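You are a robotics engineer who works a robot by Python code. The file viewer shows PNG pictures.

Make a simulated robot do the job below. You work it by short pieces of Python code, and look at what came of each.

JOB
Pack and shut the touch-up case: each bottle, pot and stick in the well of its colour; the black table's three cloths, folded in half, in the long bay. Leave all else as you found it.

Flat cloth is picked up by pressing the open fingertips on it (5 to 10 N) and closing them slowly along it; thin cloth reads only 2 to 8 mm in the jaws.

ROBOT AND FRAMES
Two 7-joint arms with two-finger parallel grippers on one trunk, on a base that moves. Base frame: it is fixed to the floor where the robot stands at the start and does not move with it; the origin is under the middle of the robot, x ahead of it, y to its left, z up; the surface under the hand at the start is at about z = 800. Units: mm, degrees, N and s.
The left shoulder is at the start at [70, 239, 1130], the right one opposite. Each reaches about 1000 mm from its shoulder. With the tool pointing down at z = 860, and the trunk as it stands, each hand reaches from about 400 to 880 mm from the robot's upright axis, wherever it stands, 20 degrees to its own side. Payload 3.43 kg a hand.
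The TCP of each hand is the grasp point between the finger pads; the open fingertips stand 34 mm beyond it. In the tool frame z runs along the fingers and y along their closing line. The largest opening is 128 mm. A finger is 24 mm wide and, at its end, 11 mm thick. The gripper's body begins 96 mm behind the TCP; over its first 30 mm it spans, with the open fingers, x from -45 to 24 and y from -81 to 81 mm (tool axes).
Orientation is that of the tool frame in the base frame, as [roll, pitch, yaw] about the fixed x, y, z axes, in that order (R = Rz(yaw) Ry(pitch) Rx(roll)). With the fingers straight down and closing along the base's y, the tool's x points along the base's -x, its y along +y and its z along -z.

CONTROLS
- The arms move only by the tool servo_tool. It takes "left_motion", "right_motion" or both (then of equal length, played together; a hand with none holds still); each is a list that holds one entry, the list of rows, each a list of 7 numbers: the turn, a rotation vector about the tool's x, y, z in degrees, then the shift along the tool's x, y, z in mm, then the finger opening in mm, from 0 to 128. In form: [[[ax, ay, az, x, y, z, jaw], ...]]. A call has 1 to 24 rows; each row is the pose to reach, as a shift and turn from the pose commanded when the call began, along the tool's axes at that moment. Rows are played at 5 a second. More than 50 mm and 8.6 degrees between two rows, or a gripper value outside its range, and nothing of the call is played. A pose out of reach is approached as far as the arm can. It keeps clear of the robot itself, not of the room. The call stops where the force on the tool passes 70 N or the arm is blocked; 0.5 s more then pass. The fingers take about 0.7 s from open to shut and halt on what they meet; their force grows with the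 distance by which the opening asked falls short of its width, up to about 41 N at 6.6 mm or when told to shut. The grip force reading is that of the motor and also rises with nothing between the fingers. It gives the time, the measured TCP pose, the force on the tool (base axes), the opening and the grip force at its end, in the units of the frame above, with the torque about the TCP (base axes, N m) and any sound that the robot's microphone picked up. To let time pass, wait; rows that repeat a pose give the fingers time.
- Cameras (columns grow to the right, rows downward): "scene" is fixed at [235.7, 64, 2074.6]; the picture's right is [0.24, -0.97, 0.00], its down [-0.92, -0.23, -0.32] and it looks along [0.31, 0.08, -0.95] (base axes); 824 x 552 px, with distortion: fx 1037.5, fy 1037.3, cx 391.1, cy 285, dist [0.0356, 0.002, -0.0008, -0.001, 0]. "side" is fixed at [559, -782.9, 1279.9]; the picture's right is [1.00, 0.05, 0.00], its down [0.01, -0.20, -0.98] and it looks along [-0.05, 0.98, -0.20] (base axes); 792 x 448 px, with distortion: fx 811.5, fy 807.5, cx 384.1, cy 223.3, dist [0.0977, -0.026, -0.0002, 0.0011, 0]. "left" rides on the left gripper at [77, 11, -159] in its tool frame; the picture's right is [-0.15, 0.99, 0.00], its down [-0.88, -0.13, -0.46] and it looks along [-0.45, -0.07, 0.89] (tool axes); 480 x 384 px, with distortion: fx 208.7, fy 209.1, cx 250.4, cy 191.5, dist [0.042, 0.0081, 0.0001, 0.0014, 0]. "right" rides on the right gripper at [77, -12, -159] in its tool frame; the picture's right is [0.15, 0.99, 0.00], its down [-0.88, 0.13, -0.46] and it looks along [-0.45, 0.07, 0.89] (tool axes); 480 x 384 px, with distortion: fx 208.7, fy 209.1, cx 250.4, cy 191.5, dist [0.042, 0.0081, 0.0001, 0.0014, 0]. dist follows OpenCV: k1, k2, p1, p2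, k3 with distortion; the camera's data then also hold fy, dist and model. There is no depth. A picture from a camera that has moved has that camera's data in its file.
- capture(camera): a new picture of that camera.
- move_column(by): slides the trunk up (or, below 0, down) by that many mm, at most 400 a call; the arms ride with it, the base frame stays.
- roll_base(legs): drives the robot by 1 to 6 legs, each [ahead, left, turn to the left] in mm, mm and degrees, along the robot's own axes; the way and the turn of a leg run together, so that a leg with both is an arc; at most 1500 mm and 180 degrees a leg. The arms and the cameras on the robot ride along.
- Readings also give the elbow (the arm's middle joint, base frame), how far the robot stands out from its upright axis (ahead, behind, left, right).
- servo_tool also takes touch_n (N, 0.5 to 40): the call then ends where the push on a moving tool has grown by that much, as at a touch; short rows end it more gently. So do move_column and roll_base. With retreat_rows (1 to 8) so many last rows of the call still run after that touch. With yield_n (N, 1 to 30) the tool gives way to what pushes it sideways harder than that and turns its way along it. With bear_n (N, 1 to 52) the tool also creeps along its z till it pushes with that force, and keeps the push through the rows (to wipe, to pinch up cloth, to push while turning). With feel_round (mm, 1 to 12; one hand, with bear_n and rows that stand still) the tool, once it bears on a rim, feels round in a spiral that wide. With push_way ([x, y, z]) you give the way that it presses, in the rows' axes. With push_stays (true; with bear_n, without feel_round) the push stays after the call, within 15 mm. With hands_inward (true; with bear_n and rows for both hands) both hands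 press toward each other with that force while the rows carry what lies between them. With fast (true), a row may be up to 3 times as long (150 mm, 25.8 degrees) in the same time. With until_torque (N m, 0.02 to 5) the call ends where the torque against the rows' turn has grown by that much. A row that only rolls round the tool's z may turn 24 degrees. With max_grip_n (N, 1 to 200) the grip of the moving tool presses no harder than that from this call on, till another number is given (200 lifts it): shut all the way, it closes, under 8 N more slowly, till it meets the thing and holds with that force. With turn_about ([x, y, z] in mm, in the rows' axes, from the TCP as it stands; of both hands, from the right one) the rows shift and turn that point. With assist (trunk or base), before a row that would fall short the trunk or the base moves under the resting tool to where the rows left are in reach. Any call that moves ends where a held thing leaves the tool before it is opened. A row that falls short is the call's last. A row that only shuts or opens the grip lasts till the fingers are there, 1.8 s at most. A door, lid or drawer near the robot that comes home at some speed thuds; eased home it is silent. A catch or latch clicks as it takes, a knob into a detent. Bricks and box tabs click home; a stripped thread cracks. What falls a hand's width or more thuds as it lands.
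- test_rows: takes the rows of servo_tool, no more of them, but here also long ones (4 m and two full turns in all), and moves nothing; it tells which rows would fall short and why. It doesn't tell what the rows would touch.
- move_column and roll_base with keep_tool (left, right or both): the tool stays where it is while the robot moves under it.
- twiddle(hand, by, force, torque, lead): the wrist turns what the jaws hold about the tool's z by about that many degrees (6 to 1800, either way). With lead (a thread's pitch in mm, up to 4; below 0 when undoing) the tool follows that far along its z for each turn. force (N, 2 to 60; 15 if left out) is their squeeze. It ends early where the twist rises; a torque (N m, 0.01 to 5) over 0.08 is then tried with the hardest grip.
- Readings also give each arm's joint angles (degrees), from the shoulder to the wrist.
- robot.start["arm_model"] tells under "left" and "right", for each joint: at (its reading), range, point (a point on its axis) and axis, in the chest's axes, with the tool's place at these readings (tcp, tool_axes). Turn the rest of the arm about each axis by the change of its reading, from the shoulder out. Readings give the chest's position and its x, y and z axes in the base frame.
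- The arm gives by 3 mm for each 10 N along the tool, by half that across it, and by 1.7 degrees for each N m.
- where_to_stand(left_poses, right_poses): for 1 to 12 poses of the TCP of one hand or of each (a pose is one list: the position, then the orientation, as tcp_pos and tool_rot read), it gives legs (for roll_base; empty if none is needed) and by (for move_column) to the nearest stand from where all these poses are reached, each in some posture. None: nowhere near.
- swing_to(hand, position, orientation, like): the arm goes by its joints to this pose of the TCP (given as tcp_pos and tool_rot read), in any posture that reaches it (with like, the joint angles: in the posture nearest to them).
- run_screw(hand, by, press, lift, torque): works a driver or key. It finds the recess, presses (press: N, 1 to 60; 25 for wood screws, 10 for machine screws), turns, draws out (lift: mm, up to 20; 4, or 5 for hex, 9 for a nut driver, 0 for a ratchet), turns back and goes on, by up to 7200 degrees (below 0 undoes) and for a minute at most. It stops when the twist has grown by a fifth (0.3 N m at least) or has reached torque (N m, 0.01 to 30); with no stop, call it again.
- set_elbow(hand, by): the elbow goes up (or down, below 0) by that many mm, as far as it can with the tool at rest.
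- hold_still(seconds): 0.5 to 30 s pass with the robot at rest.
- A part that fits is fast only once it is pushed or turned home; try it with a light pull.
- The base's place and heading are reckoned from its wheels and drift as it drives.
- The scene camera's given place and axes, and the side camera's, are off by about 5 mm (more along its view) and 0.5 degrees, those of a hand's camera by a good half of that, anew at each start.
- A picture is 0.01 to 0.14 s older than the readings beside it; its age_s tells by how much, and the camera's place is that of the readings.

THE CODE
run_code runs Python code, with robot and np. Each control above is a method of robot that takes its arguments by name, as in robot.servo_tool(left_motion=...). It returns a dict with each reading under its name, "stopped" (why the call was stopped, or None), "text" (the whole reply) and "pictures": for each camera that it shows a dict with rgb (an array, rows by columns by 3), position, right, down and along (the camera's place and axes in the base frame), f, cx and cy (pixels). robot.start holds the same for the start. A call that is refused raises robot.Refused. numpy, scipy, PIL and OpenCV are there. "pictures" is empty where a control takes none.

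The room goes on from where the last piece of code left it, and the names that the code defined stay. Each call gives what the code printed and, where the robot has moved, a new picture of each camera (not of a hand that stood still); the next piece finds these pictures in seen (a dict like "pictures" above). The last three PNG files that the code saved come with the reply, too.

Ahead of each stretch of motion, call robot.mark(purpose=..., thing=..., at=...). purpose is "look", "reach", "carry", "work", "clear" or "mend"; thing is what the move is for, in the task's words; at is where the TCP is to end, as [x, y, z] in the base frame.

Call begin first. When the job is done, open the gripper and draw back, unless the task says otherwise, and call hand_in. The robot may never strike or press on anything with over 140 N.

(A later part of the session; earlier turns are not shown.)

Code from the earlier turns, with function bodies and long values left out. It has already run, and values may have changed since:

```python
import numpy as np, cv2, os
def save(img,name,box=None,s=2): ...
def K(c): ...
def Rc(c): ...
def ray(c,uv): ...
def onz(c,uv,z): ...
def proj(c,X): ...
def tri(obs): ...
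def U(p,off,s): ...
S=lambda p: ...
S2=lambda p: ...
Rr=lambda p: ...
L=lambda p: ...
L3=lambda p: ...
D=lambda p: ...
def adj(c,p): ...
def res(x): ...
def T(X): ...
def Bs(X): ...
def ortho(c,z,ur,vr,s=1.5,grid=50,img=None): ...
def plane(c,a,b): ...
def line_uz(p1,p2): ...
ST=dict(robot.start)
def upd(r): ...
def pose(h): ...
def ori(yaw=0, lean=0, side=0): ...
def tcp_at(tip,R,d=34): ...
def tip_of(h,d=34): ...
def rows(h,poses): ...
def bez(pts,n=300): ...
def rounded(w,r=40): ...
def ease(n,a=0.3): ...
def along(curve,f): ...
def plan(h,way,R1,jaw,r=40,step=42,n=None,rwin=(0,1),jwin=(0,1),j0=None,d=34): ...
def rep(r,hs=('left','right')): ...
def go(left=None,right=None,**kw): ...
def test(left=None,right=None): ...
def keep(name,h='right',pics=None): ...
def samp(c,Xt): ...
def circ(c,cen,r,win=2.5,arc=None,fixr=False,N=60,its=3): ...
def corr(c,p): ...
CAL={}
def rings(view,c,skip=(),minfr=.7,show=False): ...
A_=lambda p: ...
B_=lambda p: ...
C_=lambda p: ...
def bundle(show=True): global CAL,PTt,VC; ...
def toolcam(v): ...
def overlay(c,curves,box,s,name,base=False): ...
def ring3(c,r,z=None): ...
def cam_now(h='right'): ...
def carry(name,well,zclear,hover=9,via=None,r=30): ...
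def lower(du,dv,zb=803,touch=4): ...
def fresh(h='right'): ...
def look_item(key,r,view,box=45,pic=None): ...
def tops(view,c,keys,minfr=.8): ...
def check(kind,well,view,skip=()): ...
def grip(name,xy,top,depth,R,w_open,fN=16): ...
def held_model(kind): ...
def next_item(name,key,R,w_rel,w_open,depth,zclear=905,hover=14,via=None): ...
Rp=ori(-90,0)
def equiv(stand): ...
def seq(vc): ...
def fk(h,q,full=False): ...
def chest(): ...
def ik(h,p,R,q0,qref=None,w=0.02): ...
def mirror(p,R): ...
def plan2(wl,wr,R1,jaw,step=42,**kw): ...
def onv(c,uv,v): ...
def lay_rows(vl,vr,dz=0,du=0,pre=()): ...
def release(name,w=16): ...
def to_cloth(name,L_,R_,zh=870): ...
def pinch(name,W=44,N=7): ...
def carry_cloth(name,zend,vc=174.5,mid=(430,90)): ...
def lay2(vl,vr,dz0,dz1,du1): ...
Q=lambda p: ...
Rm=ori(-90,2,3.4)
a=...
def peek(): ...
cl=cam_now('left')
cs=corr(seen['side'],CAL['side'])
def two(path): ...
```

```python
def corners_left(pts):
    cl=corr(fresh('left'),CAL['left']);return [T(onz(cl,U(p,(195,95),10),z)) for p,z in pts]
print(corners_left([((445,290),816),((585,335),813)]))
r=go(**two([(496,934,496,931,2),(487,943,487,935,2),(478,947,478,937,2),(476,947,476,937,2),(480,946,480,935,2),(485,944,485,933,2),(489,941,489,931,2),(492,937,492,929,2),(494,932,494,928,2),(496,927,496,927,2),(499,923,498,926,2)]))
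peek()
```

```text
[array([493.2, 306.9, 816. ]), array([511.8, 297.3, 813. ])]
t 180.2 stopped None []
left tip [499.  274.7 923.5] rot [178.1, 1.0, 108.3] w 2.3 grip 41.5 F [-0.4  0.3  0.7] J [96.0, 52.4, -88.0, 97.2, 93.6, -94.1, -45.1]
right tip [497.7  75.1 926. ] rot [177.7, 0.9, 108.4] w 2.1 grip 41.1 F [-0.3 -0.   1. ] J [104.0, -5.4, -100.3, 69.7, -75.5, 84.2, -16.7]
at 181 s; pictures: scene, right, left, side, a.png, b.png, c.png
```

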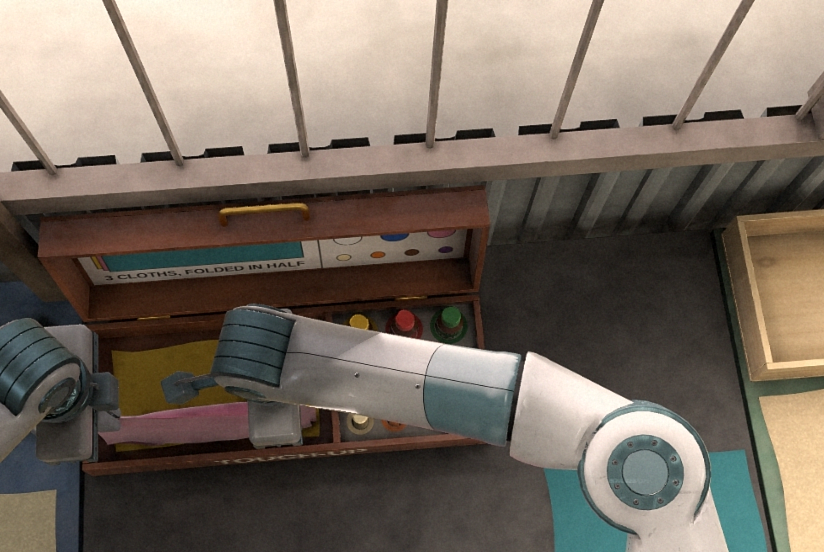

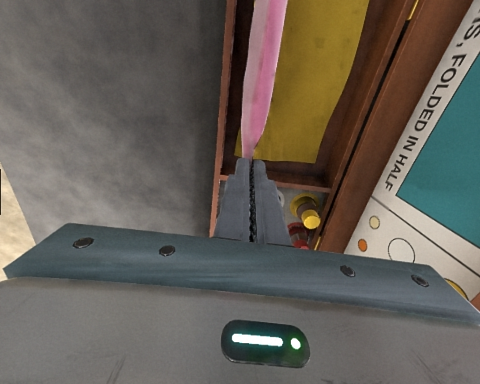

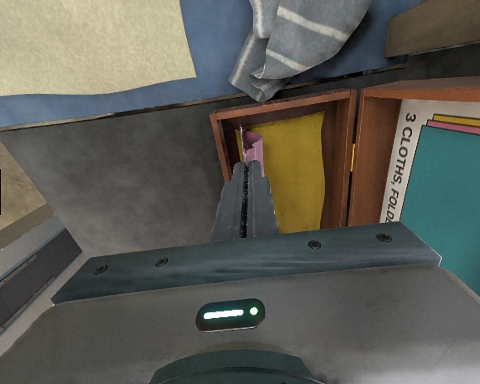

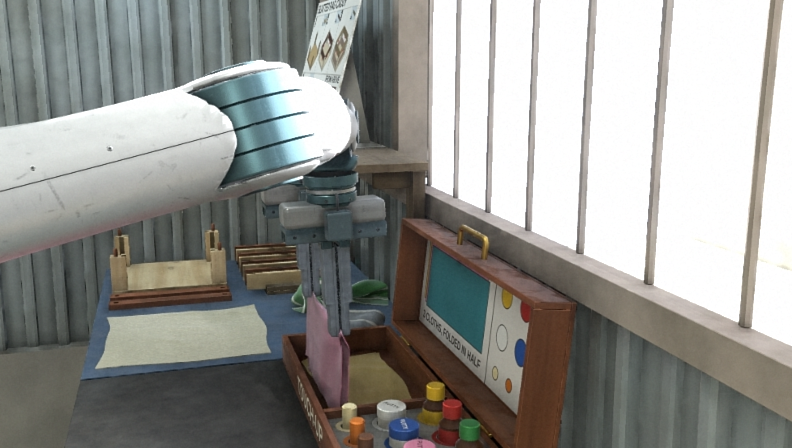

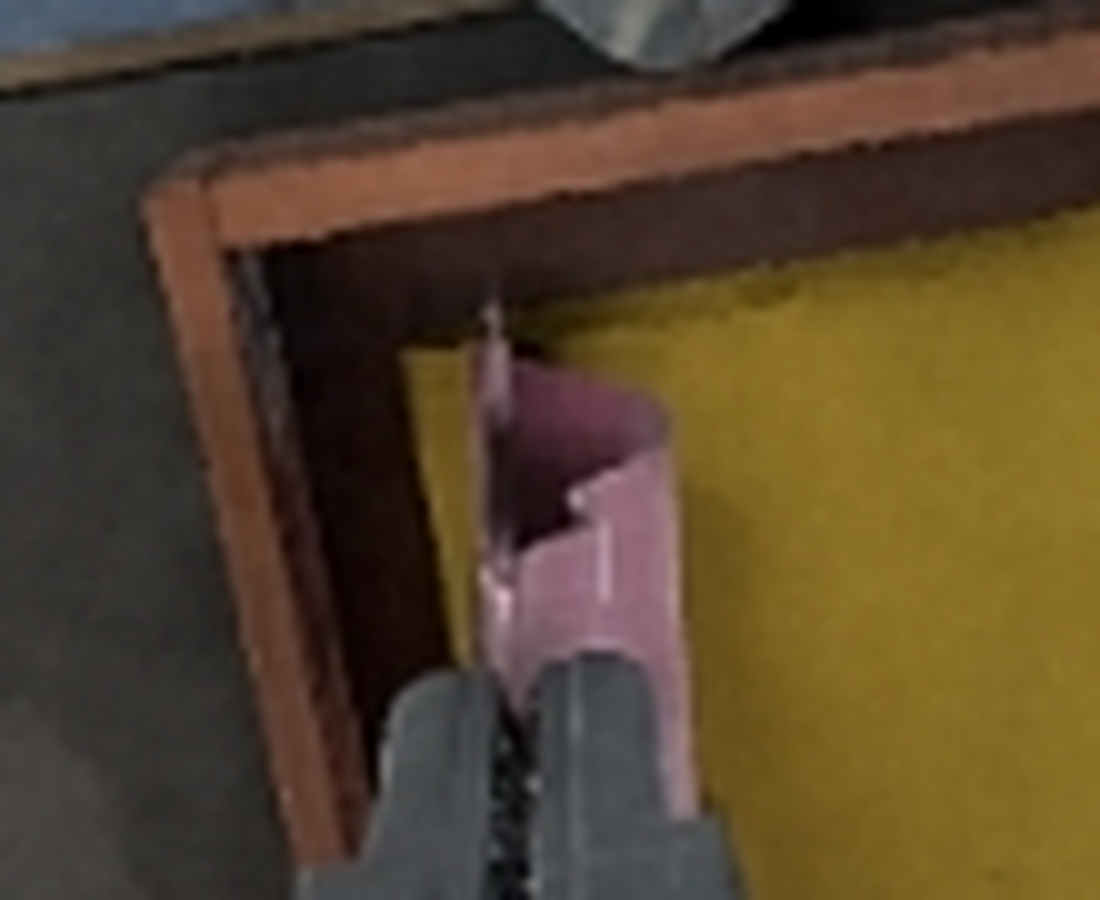

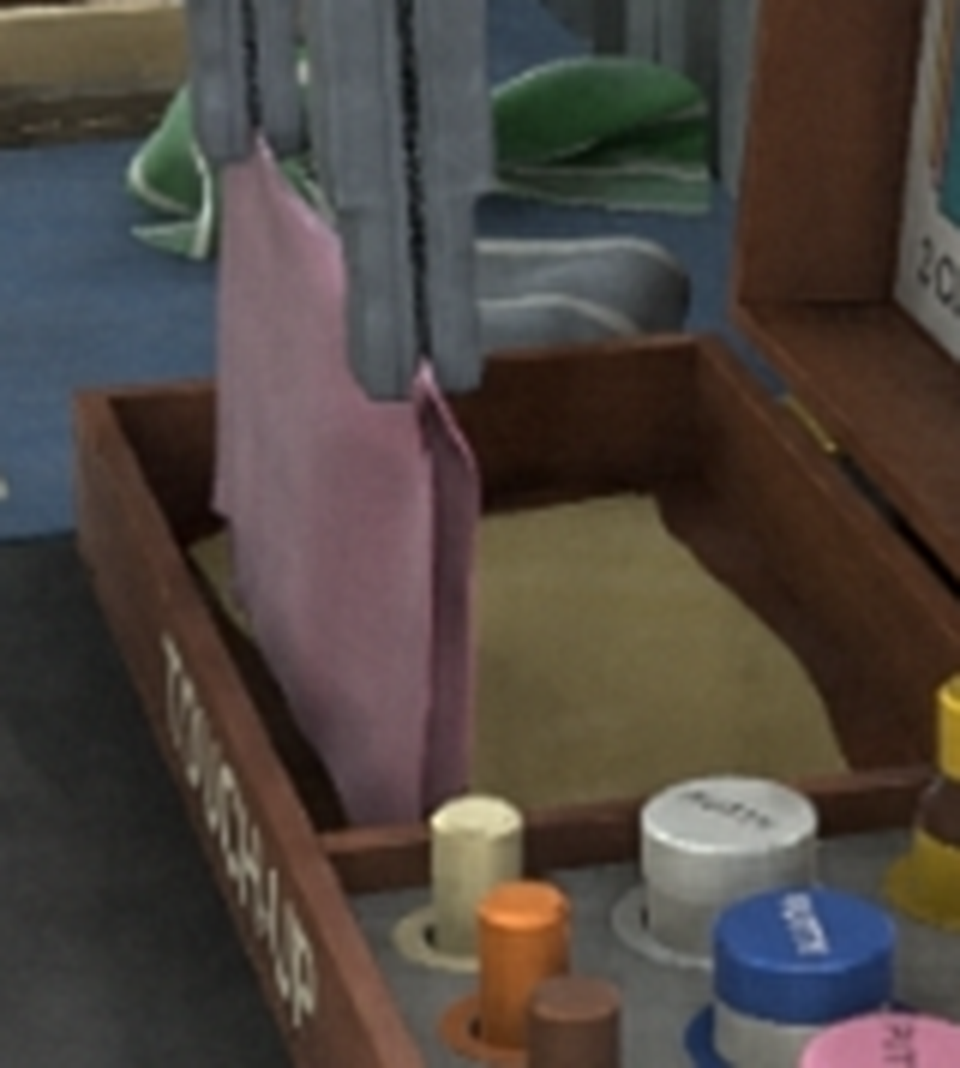

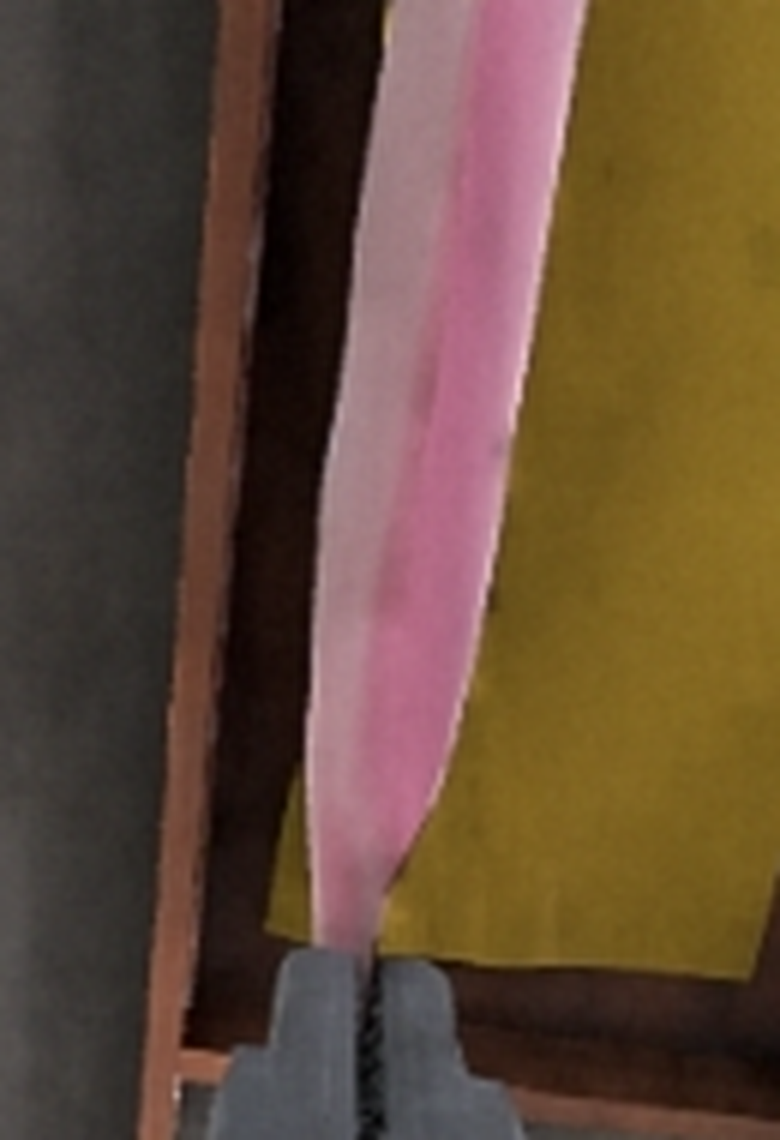

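```python
path=[(507,917,507,920,3),(518,906,519,910,4),(531,893,533,897,5),(545,879,548,882,7),(558,865,563,867,9),(571,851,577,852,11),(582,838,589,838,12),(589,828,597,827,13),(593,821,601,820,14)]
a=two(path)
for p,R,j in a['left'][3:]: print('cam',T(p+R.apply([81,11,-159])))
r=go(**a)
cl=corr(fresh('left'),CAL['left']);cr=corr(fresh('right'),CAL['right'])
ortho(cl,812,(460,640),(150,340),6,grid=25).save('a.png')
ortho(cr,812,(460,640),(20,220),6,grid=25).save('b.png')
```

```text
cam [ 532.4  358.1 1070.7]
cam [ 538.7  357.1 1056.5]
cam [ 545.   356.1 1042.1]
cam [ 552.6  355.1 1029.1]
cam [ 556.3  354.2 1018.9]
cam [ 557.   354.2 1011.3]
t 183.1 stopped None []
left tip [593.2 274.3 820.9] rot [166.1, -0.3, 108.1] w 2.3 grip 40.7 F [-0.1 -0.5  1.3] J [87.3, 48.1, -92.0, 89.5, 78.3, -75.7, -47.4]
right tip [600.6  74.4 819.7] rot [166.3, -0.2, 108.0] w 2.1 grip 41.3 F [-0.9  1.2  2.5] J [94.9, -8.8, -107.8, 57.6, -88.8, 71.2, -21.8]
at 183 s; pictures: scene, right, left, side, a.png, b.png
```

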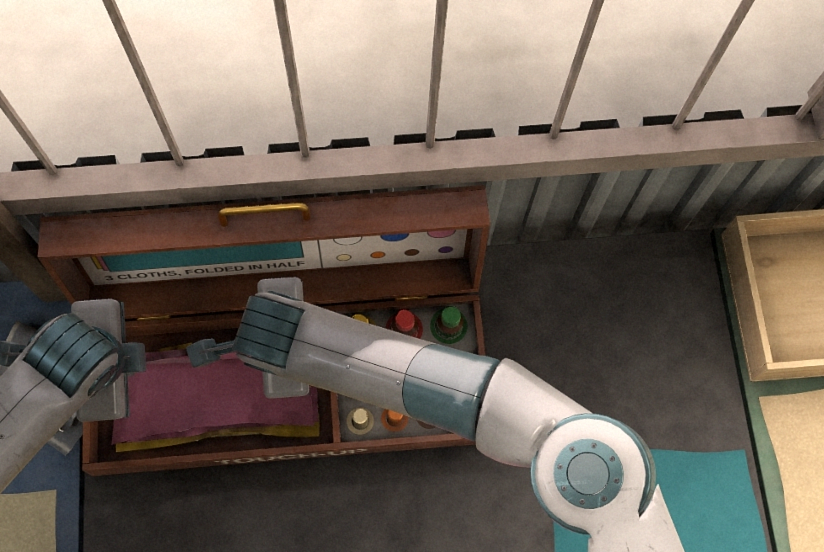

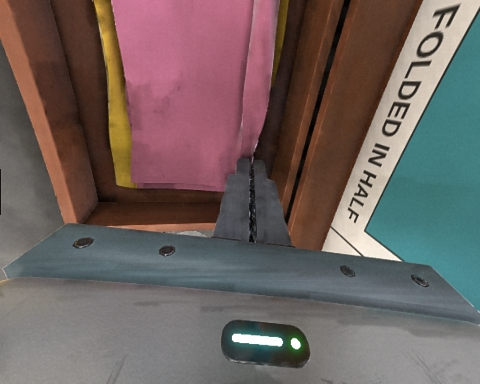

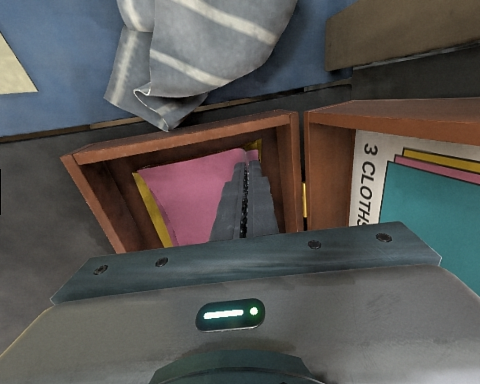

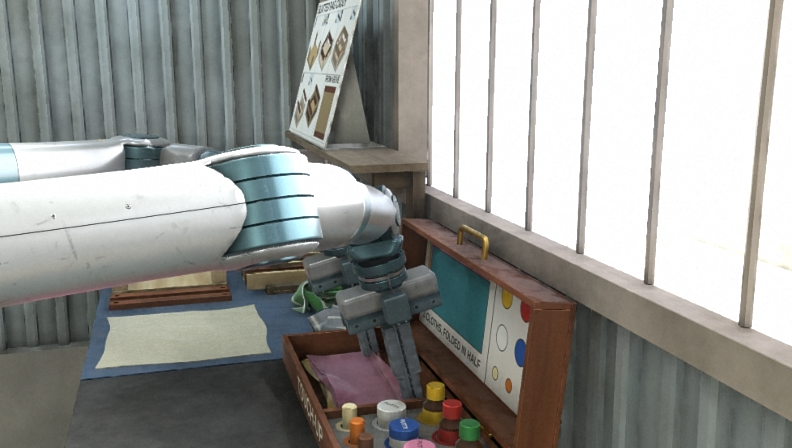

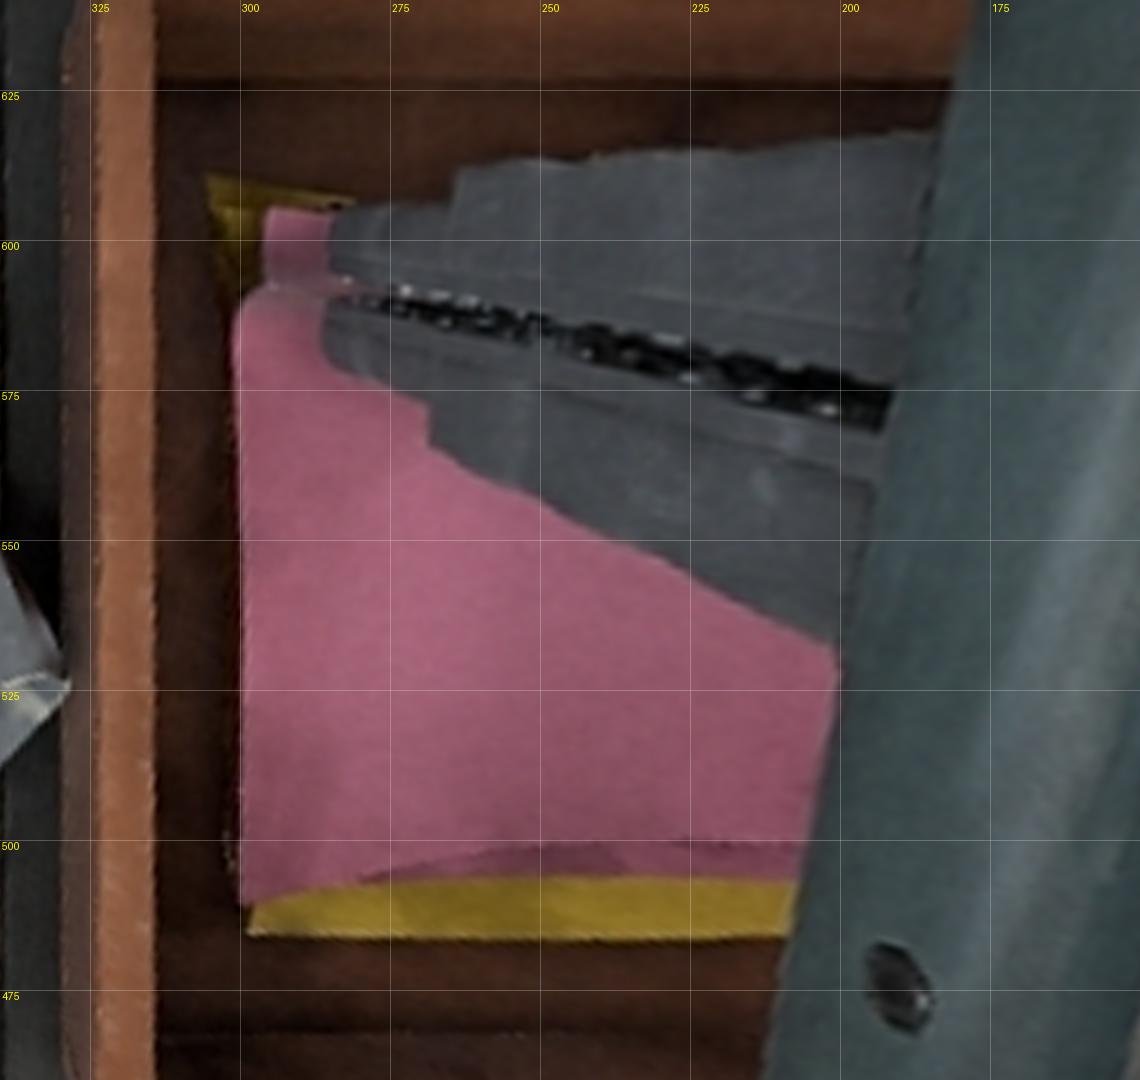

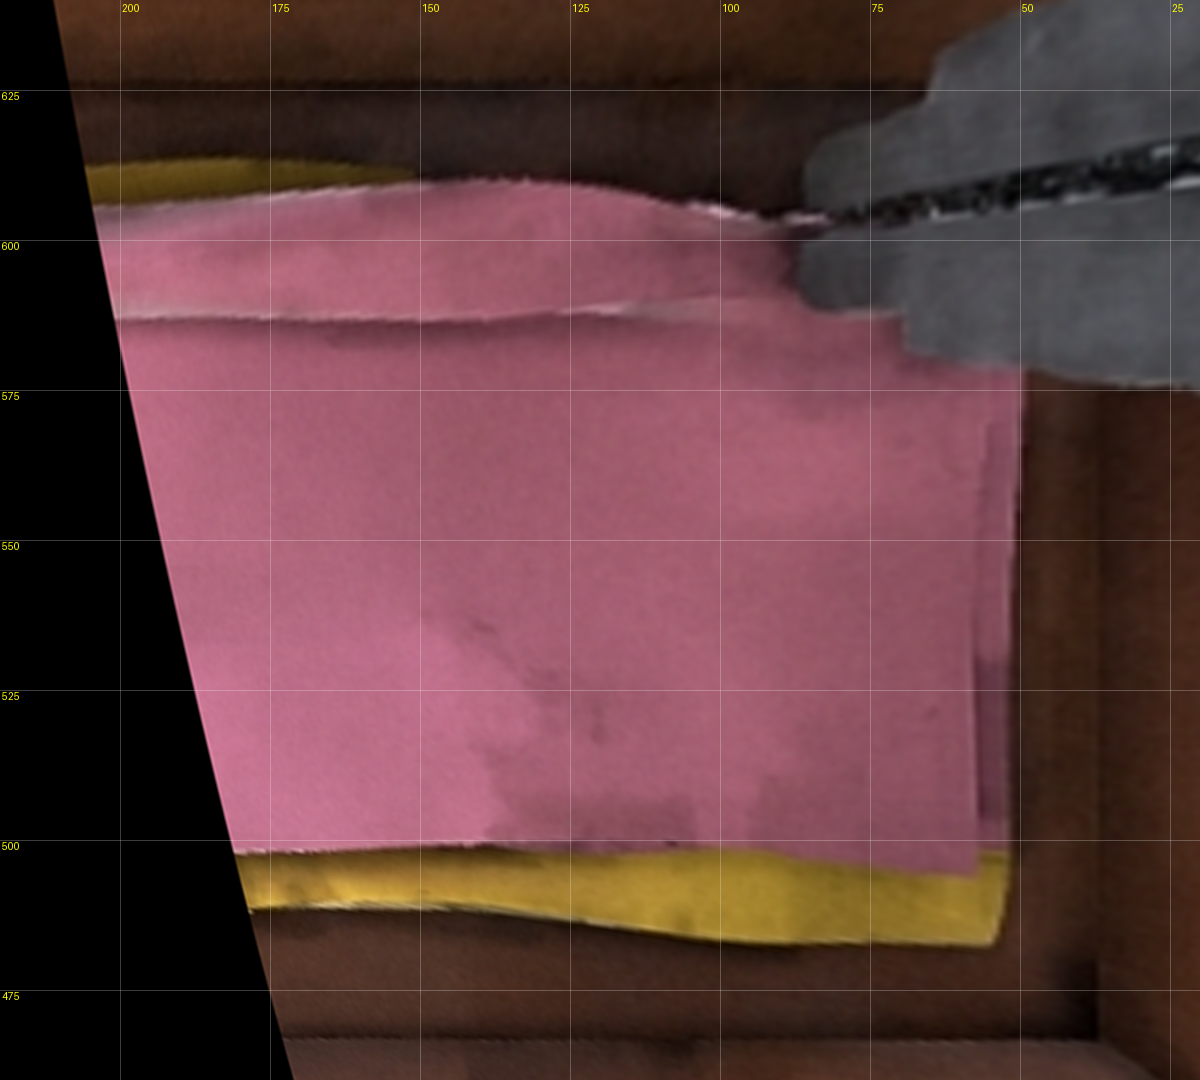

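```python
R14=ori(-90,14)
robot.mark(purpose="clear",thing="pink cloth",at=list(tcp_at((606,74.4,840),R14)))
tl,tr=tip_of('left'),tip_of('right')
a=dict(left=[(tcp_at(p,R14),R14,14) for p in[tl,(596,274.3,825),(600,274.3,832),(602,274.3,842)]],right=[(tcp_at(p,R14),R14,14) for p in[tr,(602,74.4,824),(605,74.4,831),(606,74.4,841)]])
go(**a)
robot.mark(purpose="reach",thing="teal cloth",at=list(tcp_at((296.3,-447.5,801),Rp)))
a=plan2([(590,274.3,868),(520,230,905),(299.5,-246,905),(299.5,-246,870)],[(594,74.4,868),(520,30,905),(296.3,-447.5,905),(296.3,-447.5,870)],Rp,44,step=44,j0=14,r=[12,50,35],rwin=(.25,.85),jwin=(.2,.8))
print(len(a['left']))
for p,R,j in a['left'][:7]: print('cam',T(p+R.apply([81,11,-159])),'tip',T(p+R.apply([0,0,34])))
if 'every row' in test(**a)['text']:
    go(**a)
    sc=corr(fresh('scene'),CAL['scene']);ortho(sc,814,(440,660),(0,350),4,grid=25).save('a.png')
    cr=corr(fresh('right'),CAL['right']);cl=corr(fresh('left'),CAL['left'])
    ortho(cr,801,(140,460),(-570,-270),2.5).save('b.png');ortho(cl,801,(140,460),(-400,-100),2.5).save('c.png')
```

```text
t 184.5 stopped None []
left tip [601.6 274.2 842.2] rot [166.0, -0.2, 108.6] w 14.3 grip 0.1 F [-0.1  0.7  0.2] J [88.8, 47.3, -91.0, 87.9, 79.6, -77.6, -48.2]
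right tip [606.   74.2 840.3] rot [165.9, -0.2, 108.5] w 14.0 grip 0.1 F [-0.3 -0.1  0.4] J [96.3, -8.7, -106.9, 57.1, -88.1, 72.3, -23.2]
21
cam [ 561.4  354.4 1040.8] tip [597.8 274.2 850.6]
cam [ 554.7  353.8 1054. ] tip [591.1 273.6 863.8]
cam [ 539.9  345.8 1065.4] tip [576.4 265.7 875.2]
cam [ 519.7  333.  1076.1] tip [556.1 252.9 885.9]
cam [ 496.3  314.4 1087.2] tip [532.7 234.3 897. ]
cam [ 473.6  285.4 1094.1] tip [510.  205.3 903.9]
cam [ 456.8  248.  1095.6] tip [491.2 167.8 905. ]
every row is in reach
t 190.0 stopped None []
left tip [ 299.5 -245.5  868.7] rot [179.6, 0.2, 108.5] w 43.2 grip 0.1 F [-0.   0.2  0.2] J [92.3, -6.7, -90.1, 100.8, 91.5, -89.1, 17.4]
right tip [ 296.  -446.3  871. ] rot [-180.0, 0.0, 108.3] w 43.0 grip 0.1 F [-0.5 -0.6  0.3] J [113.0, 73.5, -113.8, 132.9, -86.7, 84.5, -31.9]
at 190 s; pictures: scene, right, left, side, a.png, b.png, c.png
```

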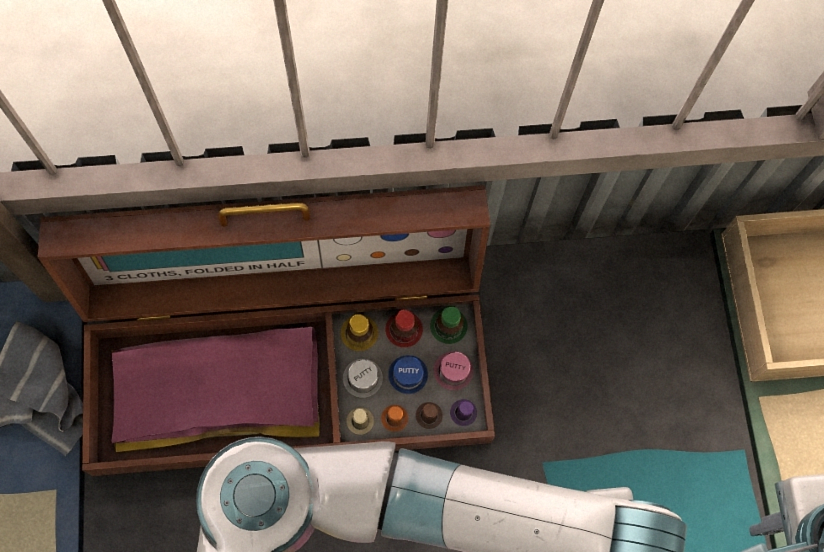

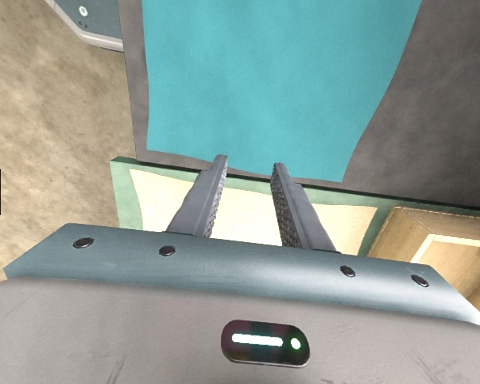

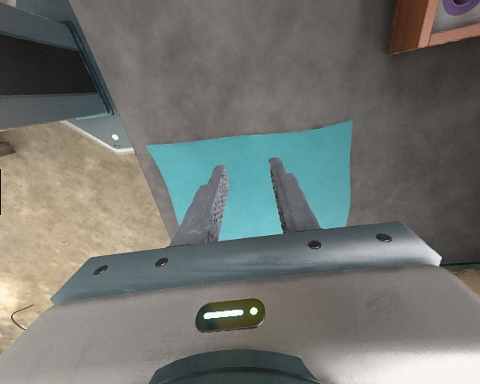

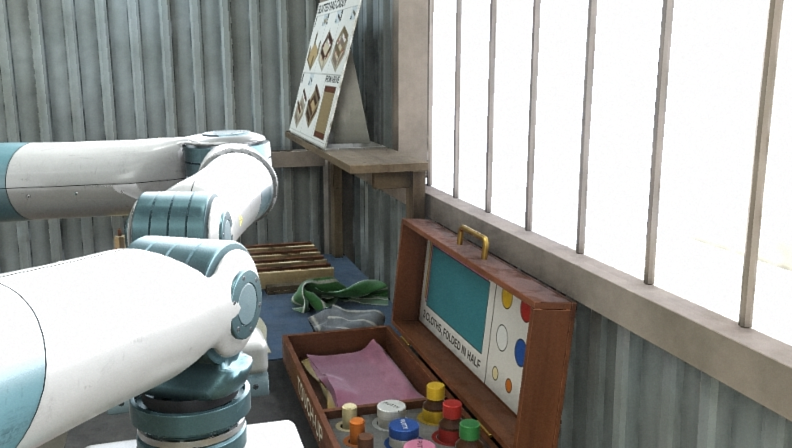

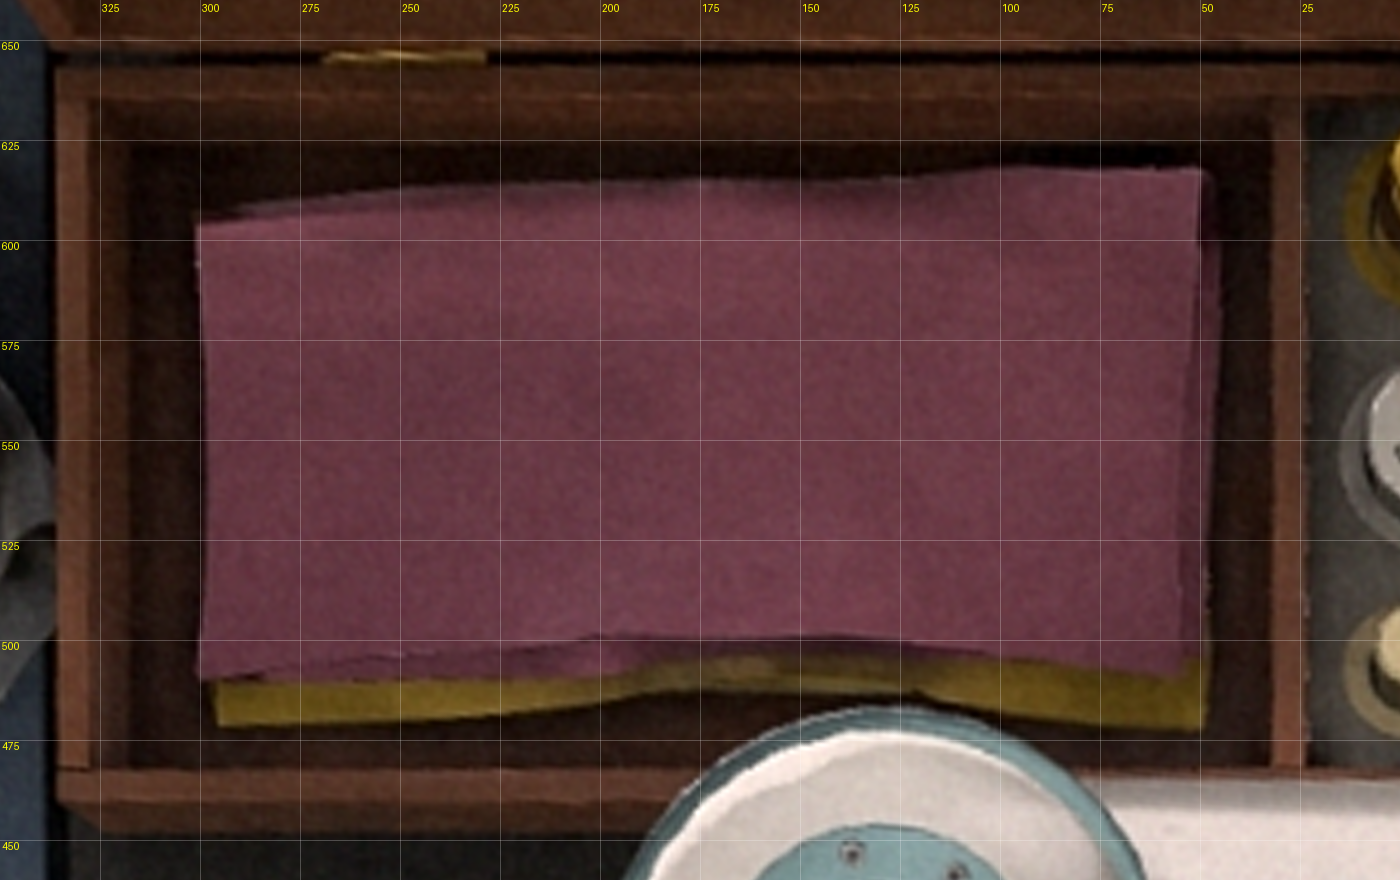

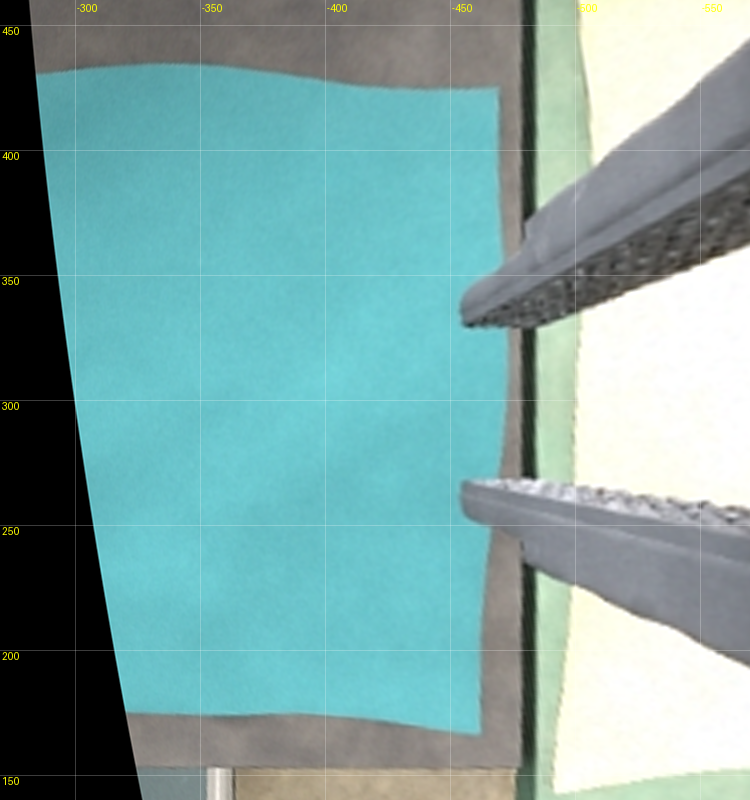

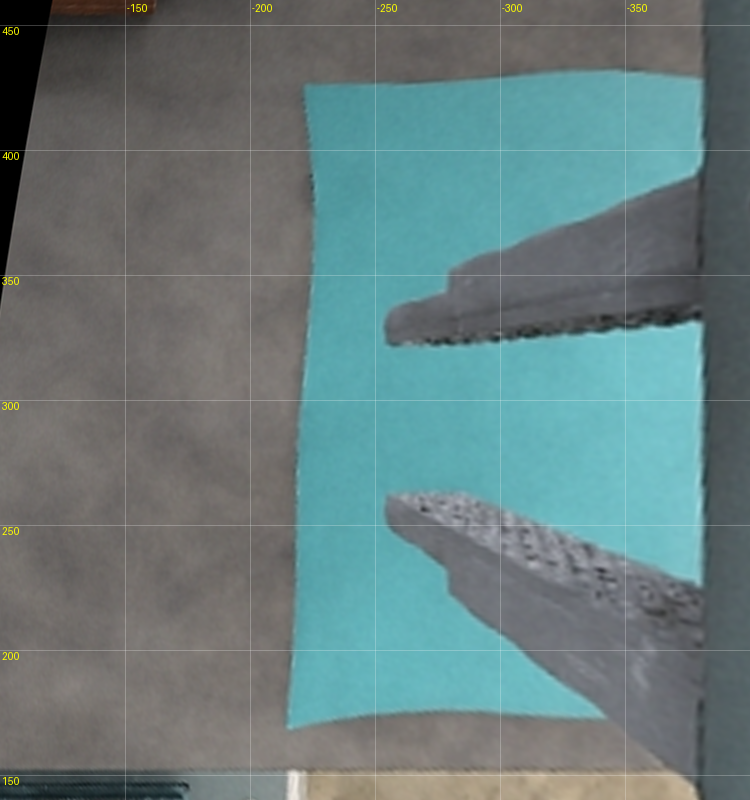

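```python
def pinch(name,W=44,N=7):
    robot.mark(purpose="work",thing=name,at=list(pose('right')[0]))
    js=[W]*4+[39.5,35,30.5,26,21.5,17,12.5,8,0,0]
    r=go(**{h:[pose(h)+(j,) for j in js] for h in('left','right')},bear_n=N,max_grip_n=200)
    for k in range(2):
        if min(ST['left_finger_force'],ST['right_finger_force'])>20: break
        w=min(ST['left_width'],ST['right_width'])
        js=([w]*2 if w>12 else [])+[x for x in np.arange(w-4.5,6,-4.5)]+[0,0]
        r=go(**{h:[pose(h)+(j,) for j in js] for h in('left','right')},bear_n=N)
    return r
save(seen['side']['rgb'],'c.png',(280,320,440,430),8)
go(**plan2([(302,-246,804)],[(297,-447,803)],Rp,44,step=26))
r=pinch('teal cloth')
save(fresh('right')['rgb'],'a.png',(100,0,420,250),4)
save(fresh('left')['rgb'],'b.png',(110,100,400,260),5)
```

```text
t 191.4 stopped None []
left tip [ 301.4 -245.4  803.8] rot [-179.7, -0.2, 108.1] w 43.2 grip 0.1 F [-0.3  0.1  0.4] J [86.9, -6.9, -95.1, 99.3, 86.3, -85.9, 16.1]
right tip [ 296.  -447.4  803.1] rot [-180.0, 0.0, 108.3] w 43.0 grip 0.2 F [-0.4 -0.1  0.9] J [106.0, 72.6, -118.8, 132.2, -95.9, 76.8, -30.8]
t 193.4 stopped stopped in row 6 (left hand): the held thing left the tool; the commanded pose is now the measured one []
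left tip [ 301.5 -245.6  802.6] rot [180.0, -0.3, 108.2] w 32.9 grip 0.3 F [-0.1 -0.1  1.5] J [86.9, -7.0, -95.2, 99.2, 86.0, -86.0, 16.3]
right tip [ 296.3 -446.5  801.3] rot [-179.9, 0.2, 108.3] w 33.8 grip 0.0 F [ 0.1 -0.6  2.5] J [105.6, 72.3, -118.8, 132.1, -96.1, 76.8, -30.4]
t 200.4 stopped None []
left tip [ 302.  -245.7  802.3] rot [180.0, -0.2, 108.2] w 2.5 grip 17.7 F [0.7 0.2 7.4] J [86.7, -7.0, -95.2, 99.1, 85.8, -86.0, 16.1]
right tip [ 297.1 -446.4  801.3] rot [179.8, -0.1, 108.3] w 2.5 grip 8.7 F [2.2 0.6 7.6] J [105.2, 72.6, -118.4, 132.0, -96.3, 76.5, -30.8]
t 201.0 stopped None []
left tip [ 302.  -245.7  802.3] rot [180.0, -0.2, 108.2] w 2.5 grip 17.9 F [0.6 0.1 7.9] J [86.7, -7.0, -95.2, 99.1, 85.8, -86.0, 16.1]
right tip [ 297.1 -446.3  801.3] rot [179.8, -0.2, 108.3] w 2.5 grip 8.3 F [2.3 0.7 6.7] J [105.2, 72.6, -118.3, 132.0, -96.2, 76.5, -30.8]
at 201 s; pictures: scene, right, left, side, c.png, a.png, b.png
```

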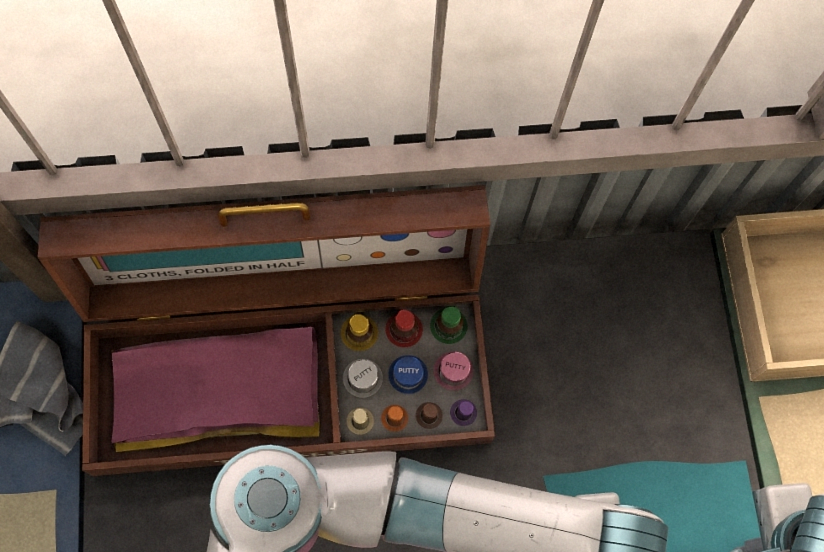

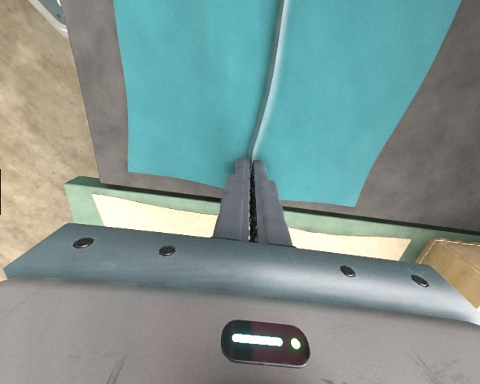

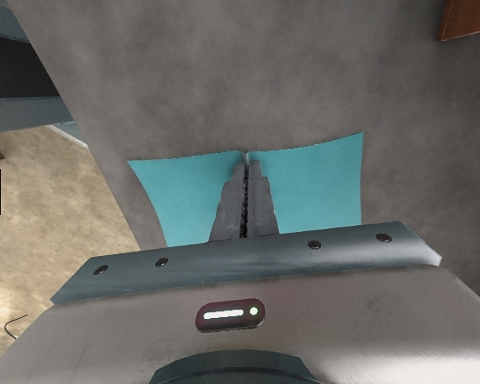

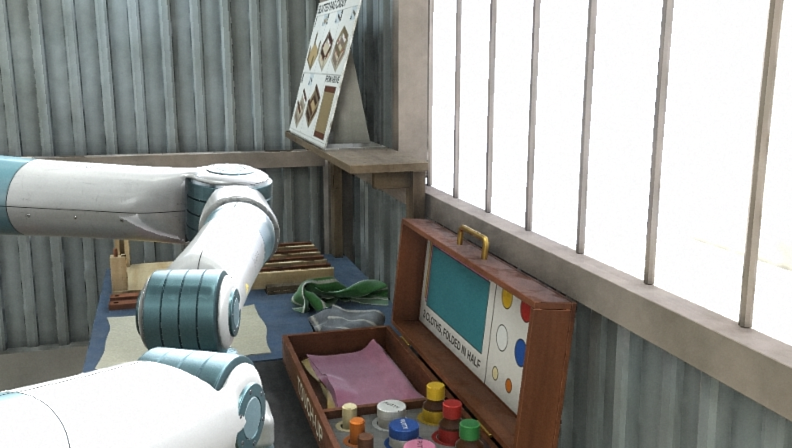

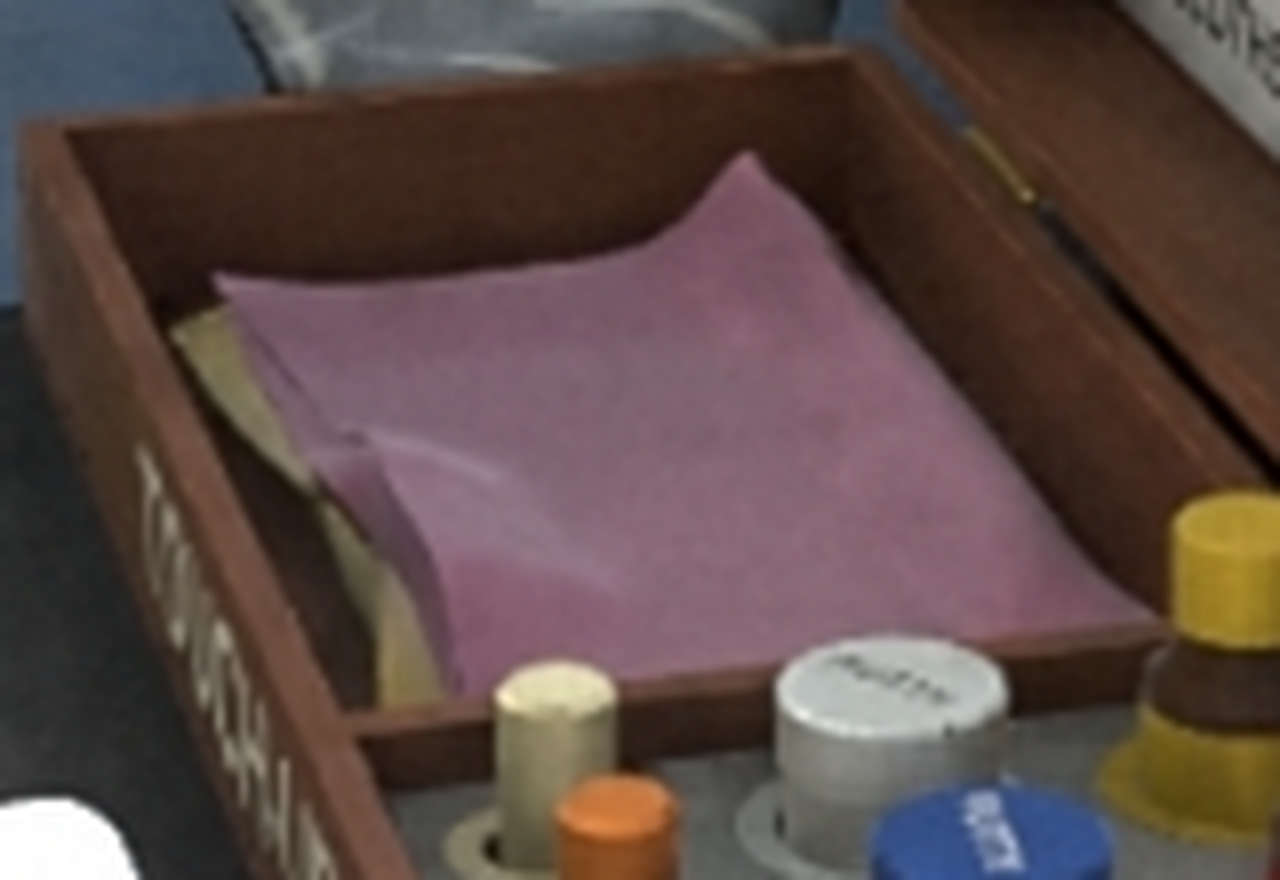

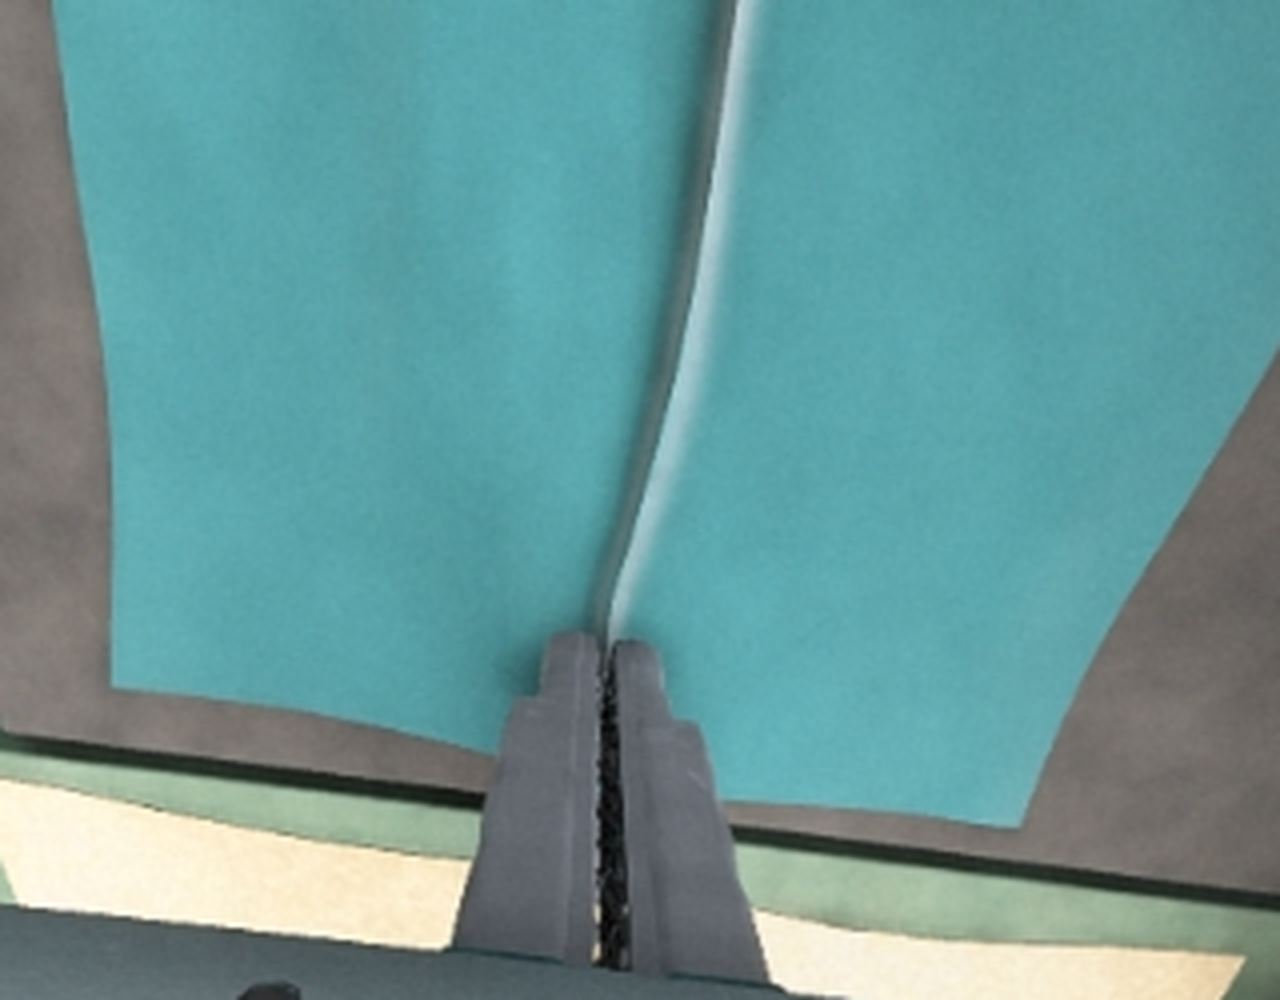

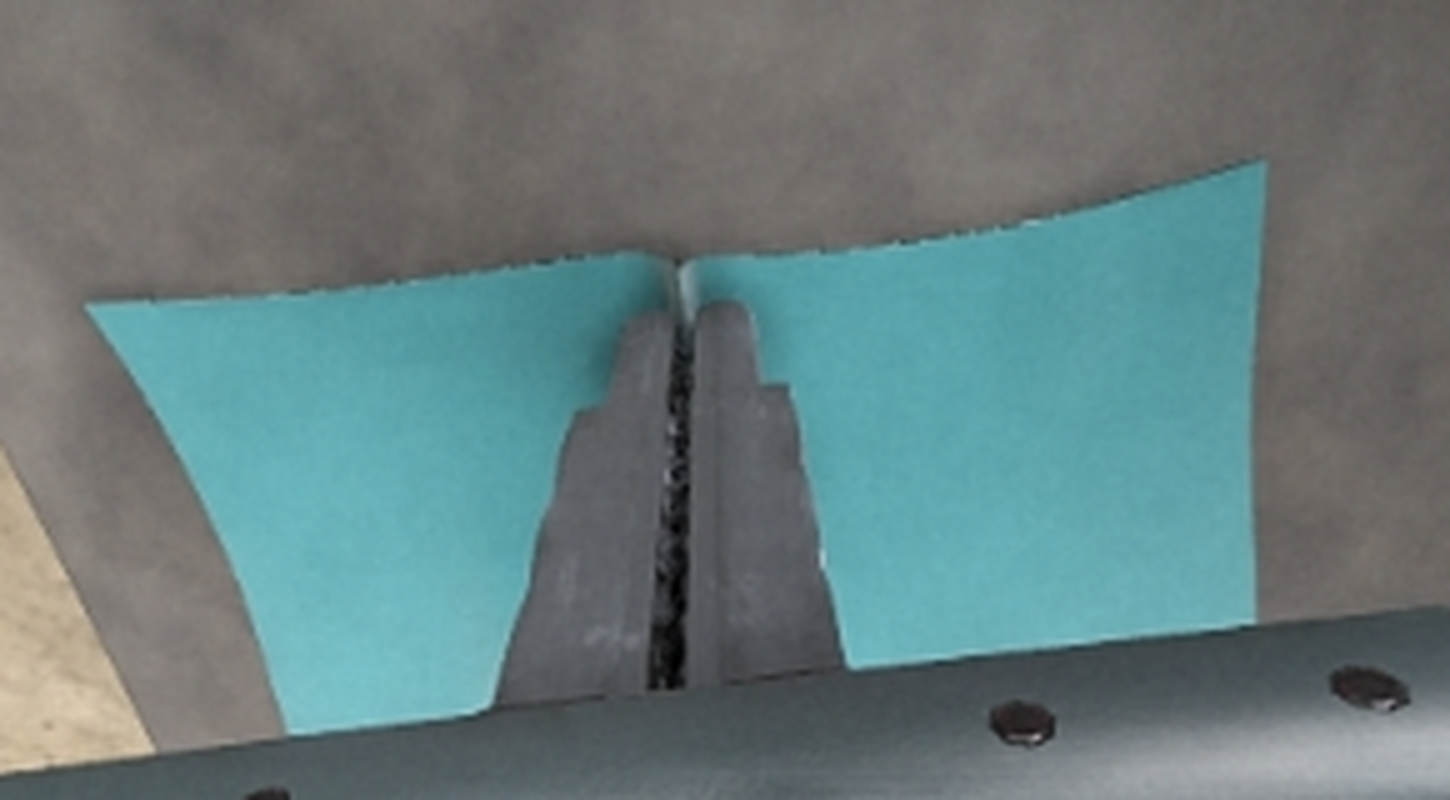

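```python
robot.mark(purpose="carry",thing="teal cloth, folded in half",at=list(tcp_at((502,74.5,829),ori(-90,13))))
tl,tr=tip_of('left'),tip_of('right');hs=(tl[1]-tr[1])/2
W=lambda t,s:[(t[0],t[1],965),(470,174.5+s*hs,993),(607,174.5+s*hs,993),(607,174.5+s*hs,941)]
a=plan2(W(tl,1),W(tr,-1),ori(-90,23),0,step=44,j0=0,rwin=(.25,.8),r=[70,70,45]);print(len(a['left']))
for p,R,j in a['left'][-7:]: print('cam',T(p+R.apply([81,11,-159])),'tip',T(p+R.apply([0,0,34])))
if 'every row' in test(**a)['text']:
    r=go(**a);save(fresh('side')['rgb'],'c.png',(280,230,520,448),5);save(fresh('left')['rgb'],'a.png',(195,95,305,185),8)
```

```text
24
cam [ 435.3  349.4 1174.6] tip [500.6 268.4 992.7]
cam [ 472.2  355.8 1175. ] tip [537.4 274.8 993. ]
cam [ 504.2  355.8 1174.6] tip [569.4 274.8 992.6]
cam [ 528.5  355.8 1165.5] tip [593.8 274.8 983.5]
cam [ 539.4  355.8 1147.9] tip [604.7 274.8 966. ]
cam [ 541.7  355.8 1132.8] tip [607.  274.8 950.8]
cam [ 541.7  355.8 1123. ] tip [607.  274.8 941. ]
every row is in reach
t 207.2 stopped None []
left tip [606.3 274.5 939.1] rot [157.0, 0.2, 108.1] w 2.3 grip 17.6 F [0.1 0.1 1.2] J [91.3, 50.9, -82.0, 95.2, 75.5, -82.0, -46.0]
right tip [606.8  74.3 933.4] rot [157.4, 0.6, 108.3] w 2.5 grip 8.6 F [-0.2  1.7  1.3] J [105.3, -6.7, -106.1, 66.4, -91.0, 73.7, -15.8]
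at 208 s; pictures: scene, right, left, side, c.png, a.png
```

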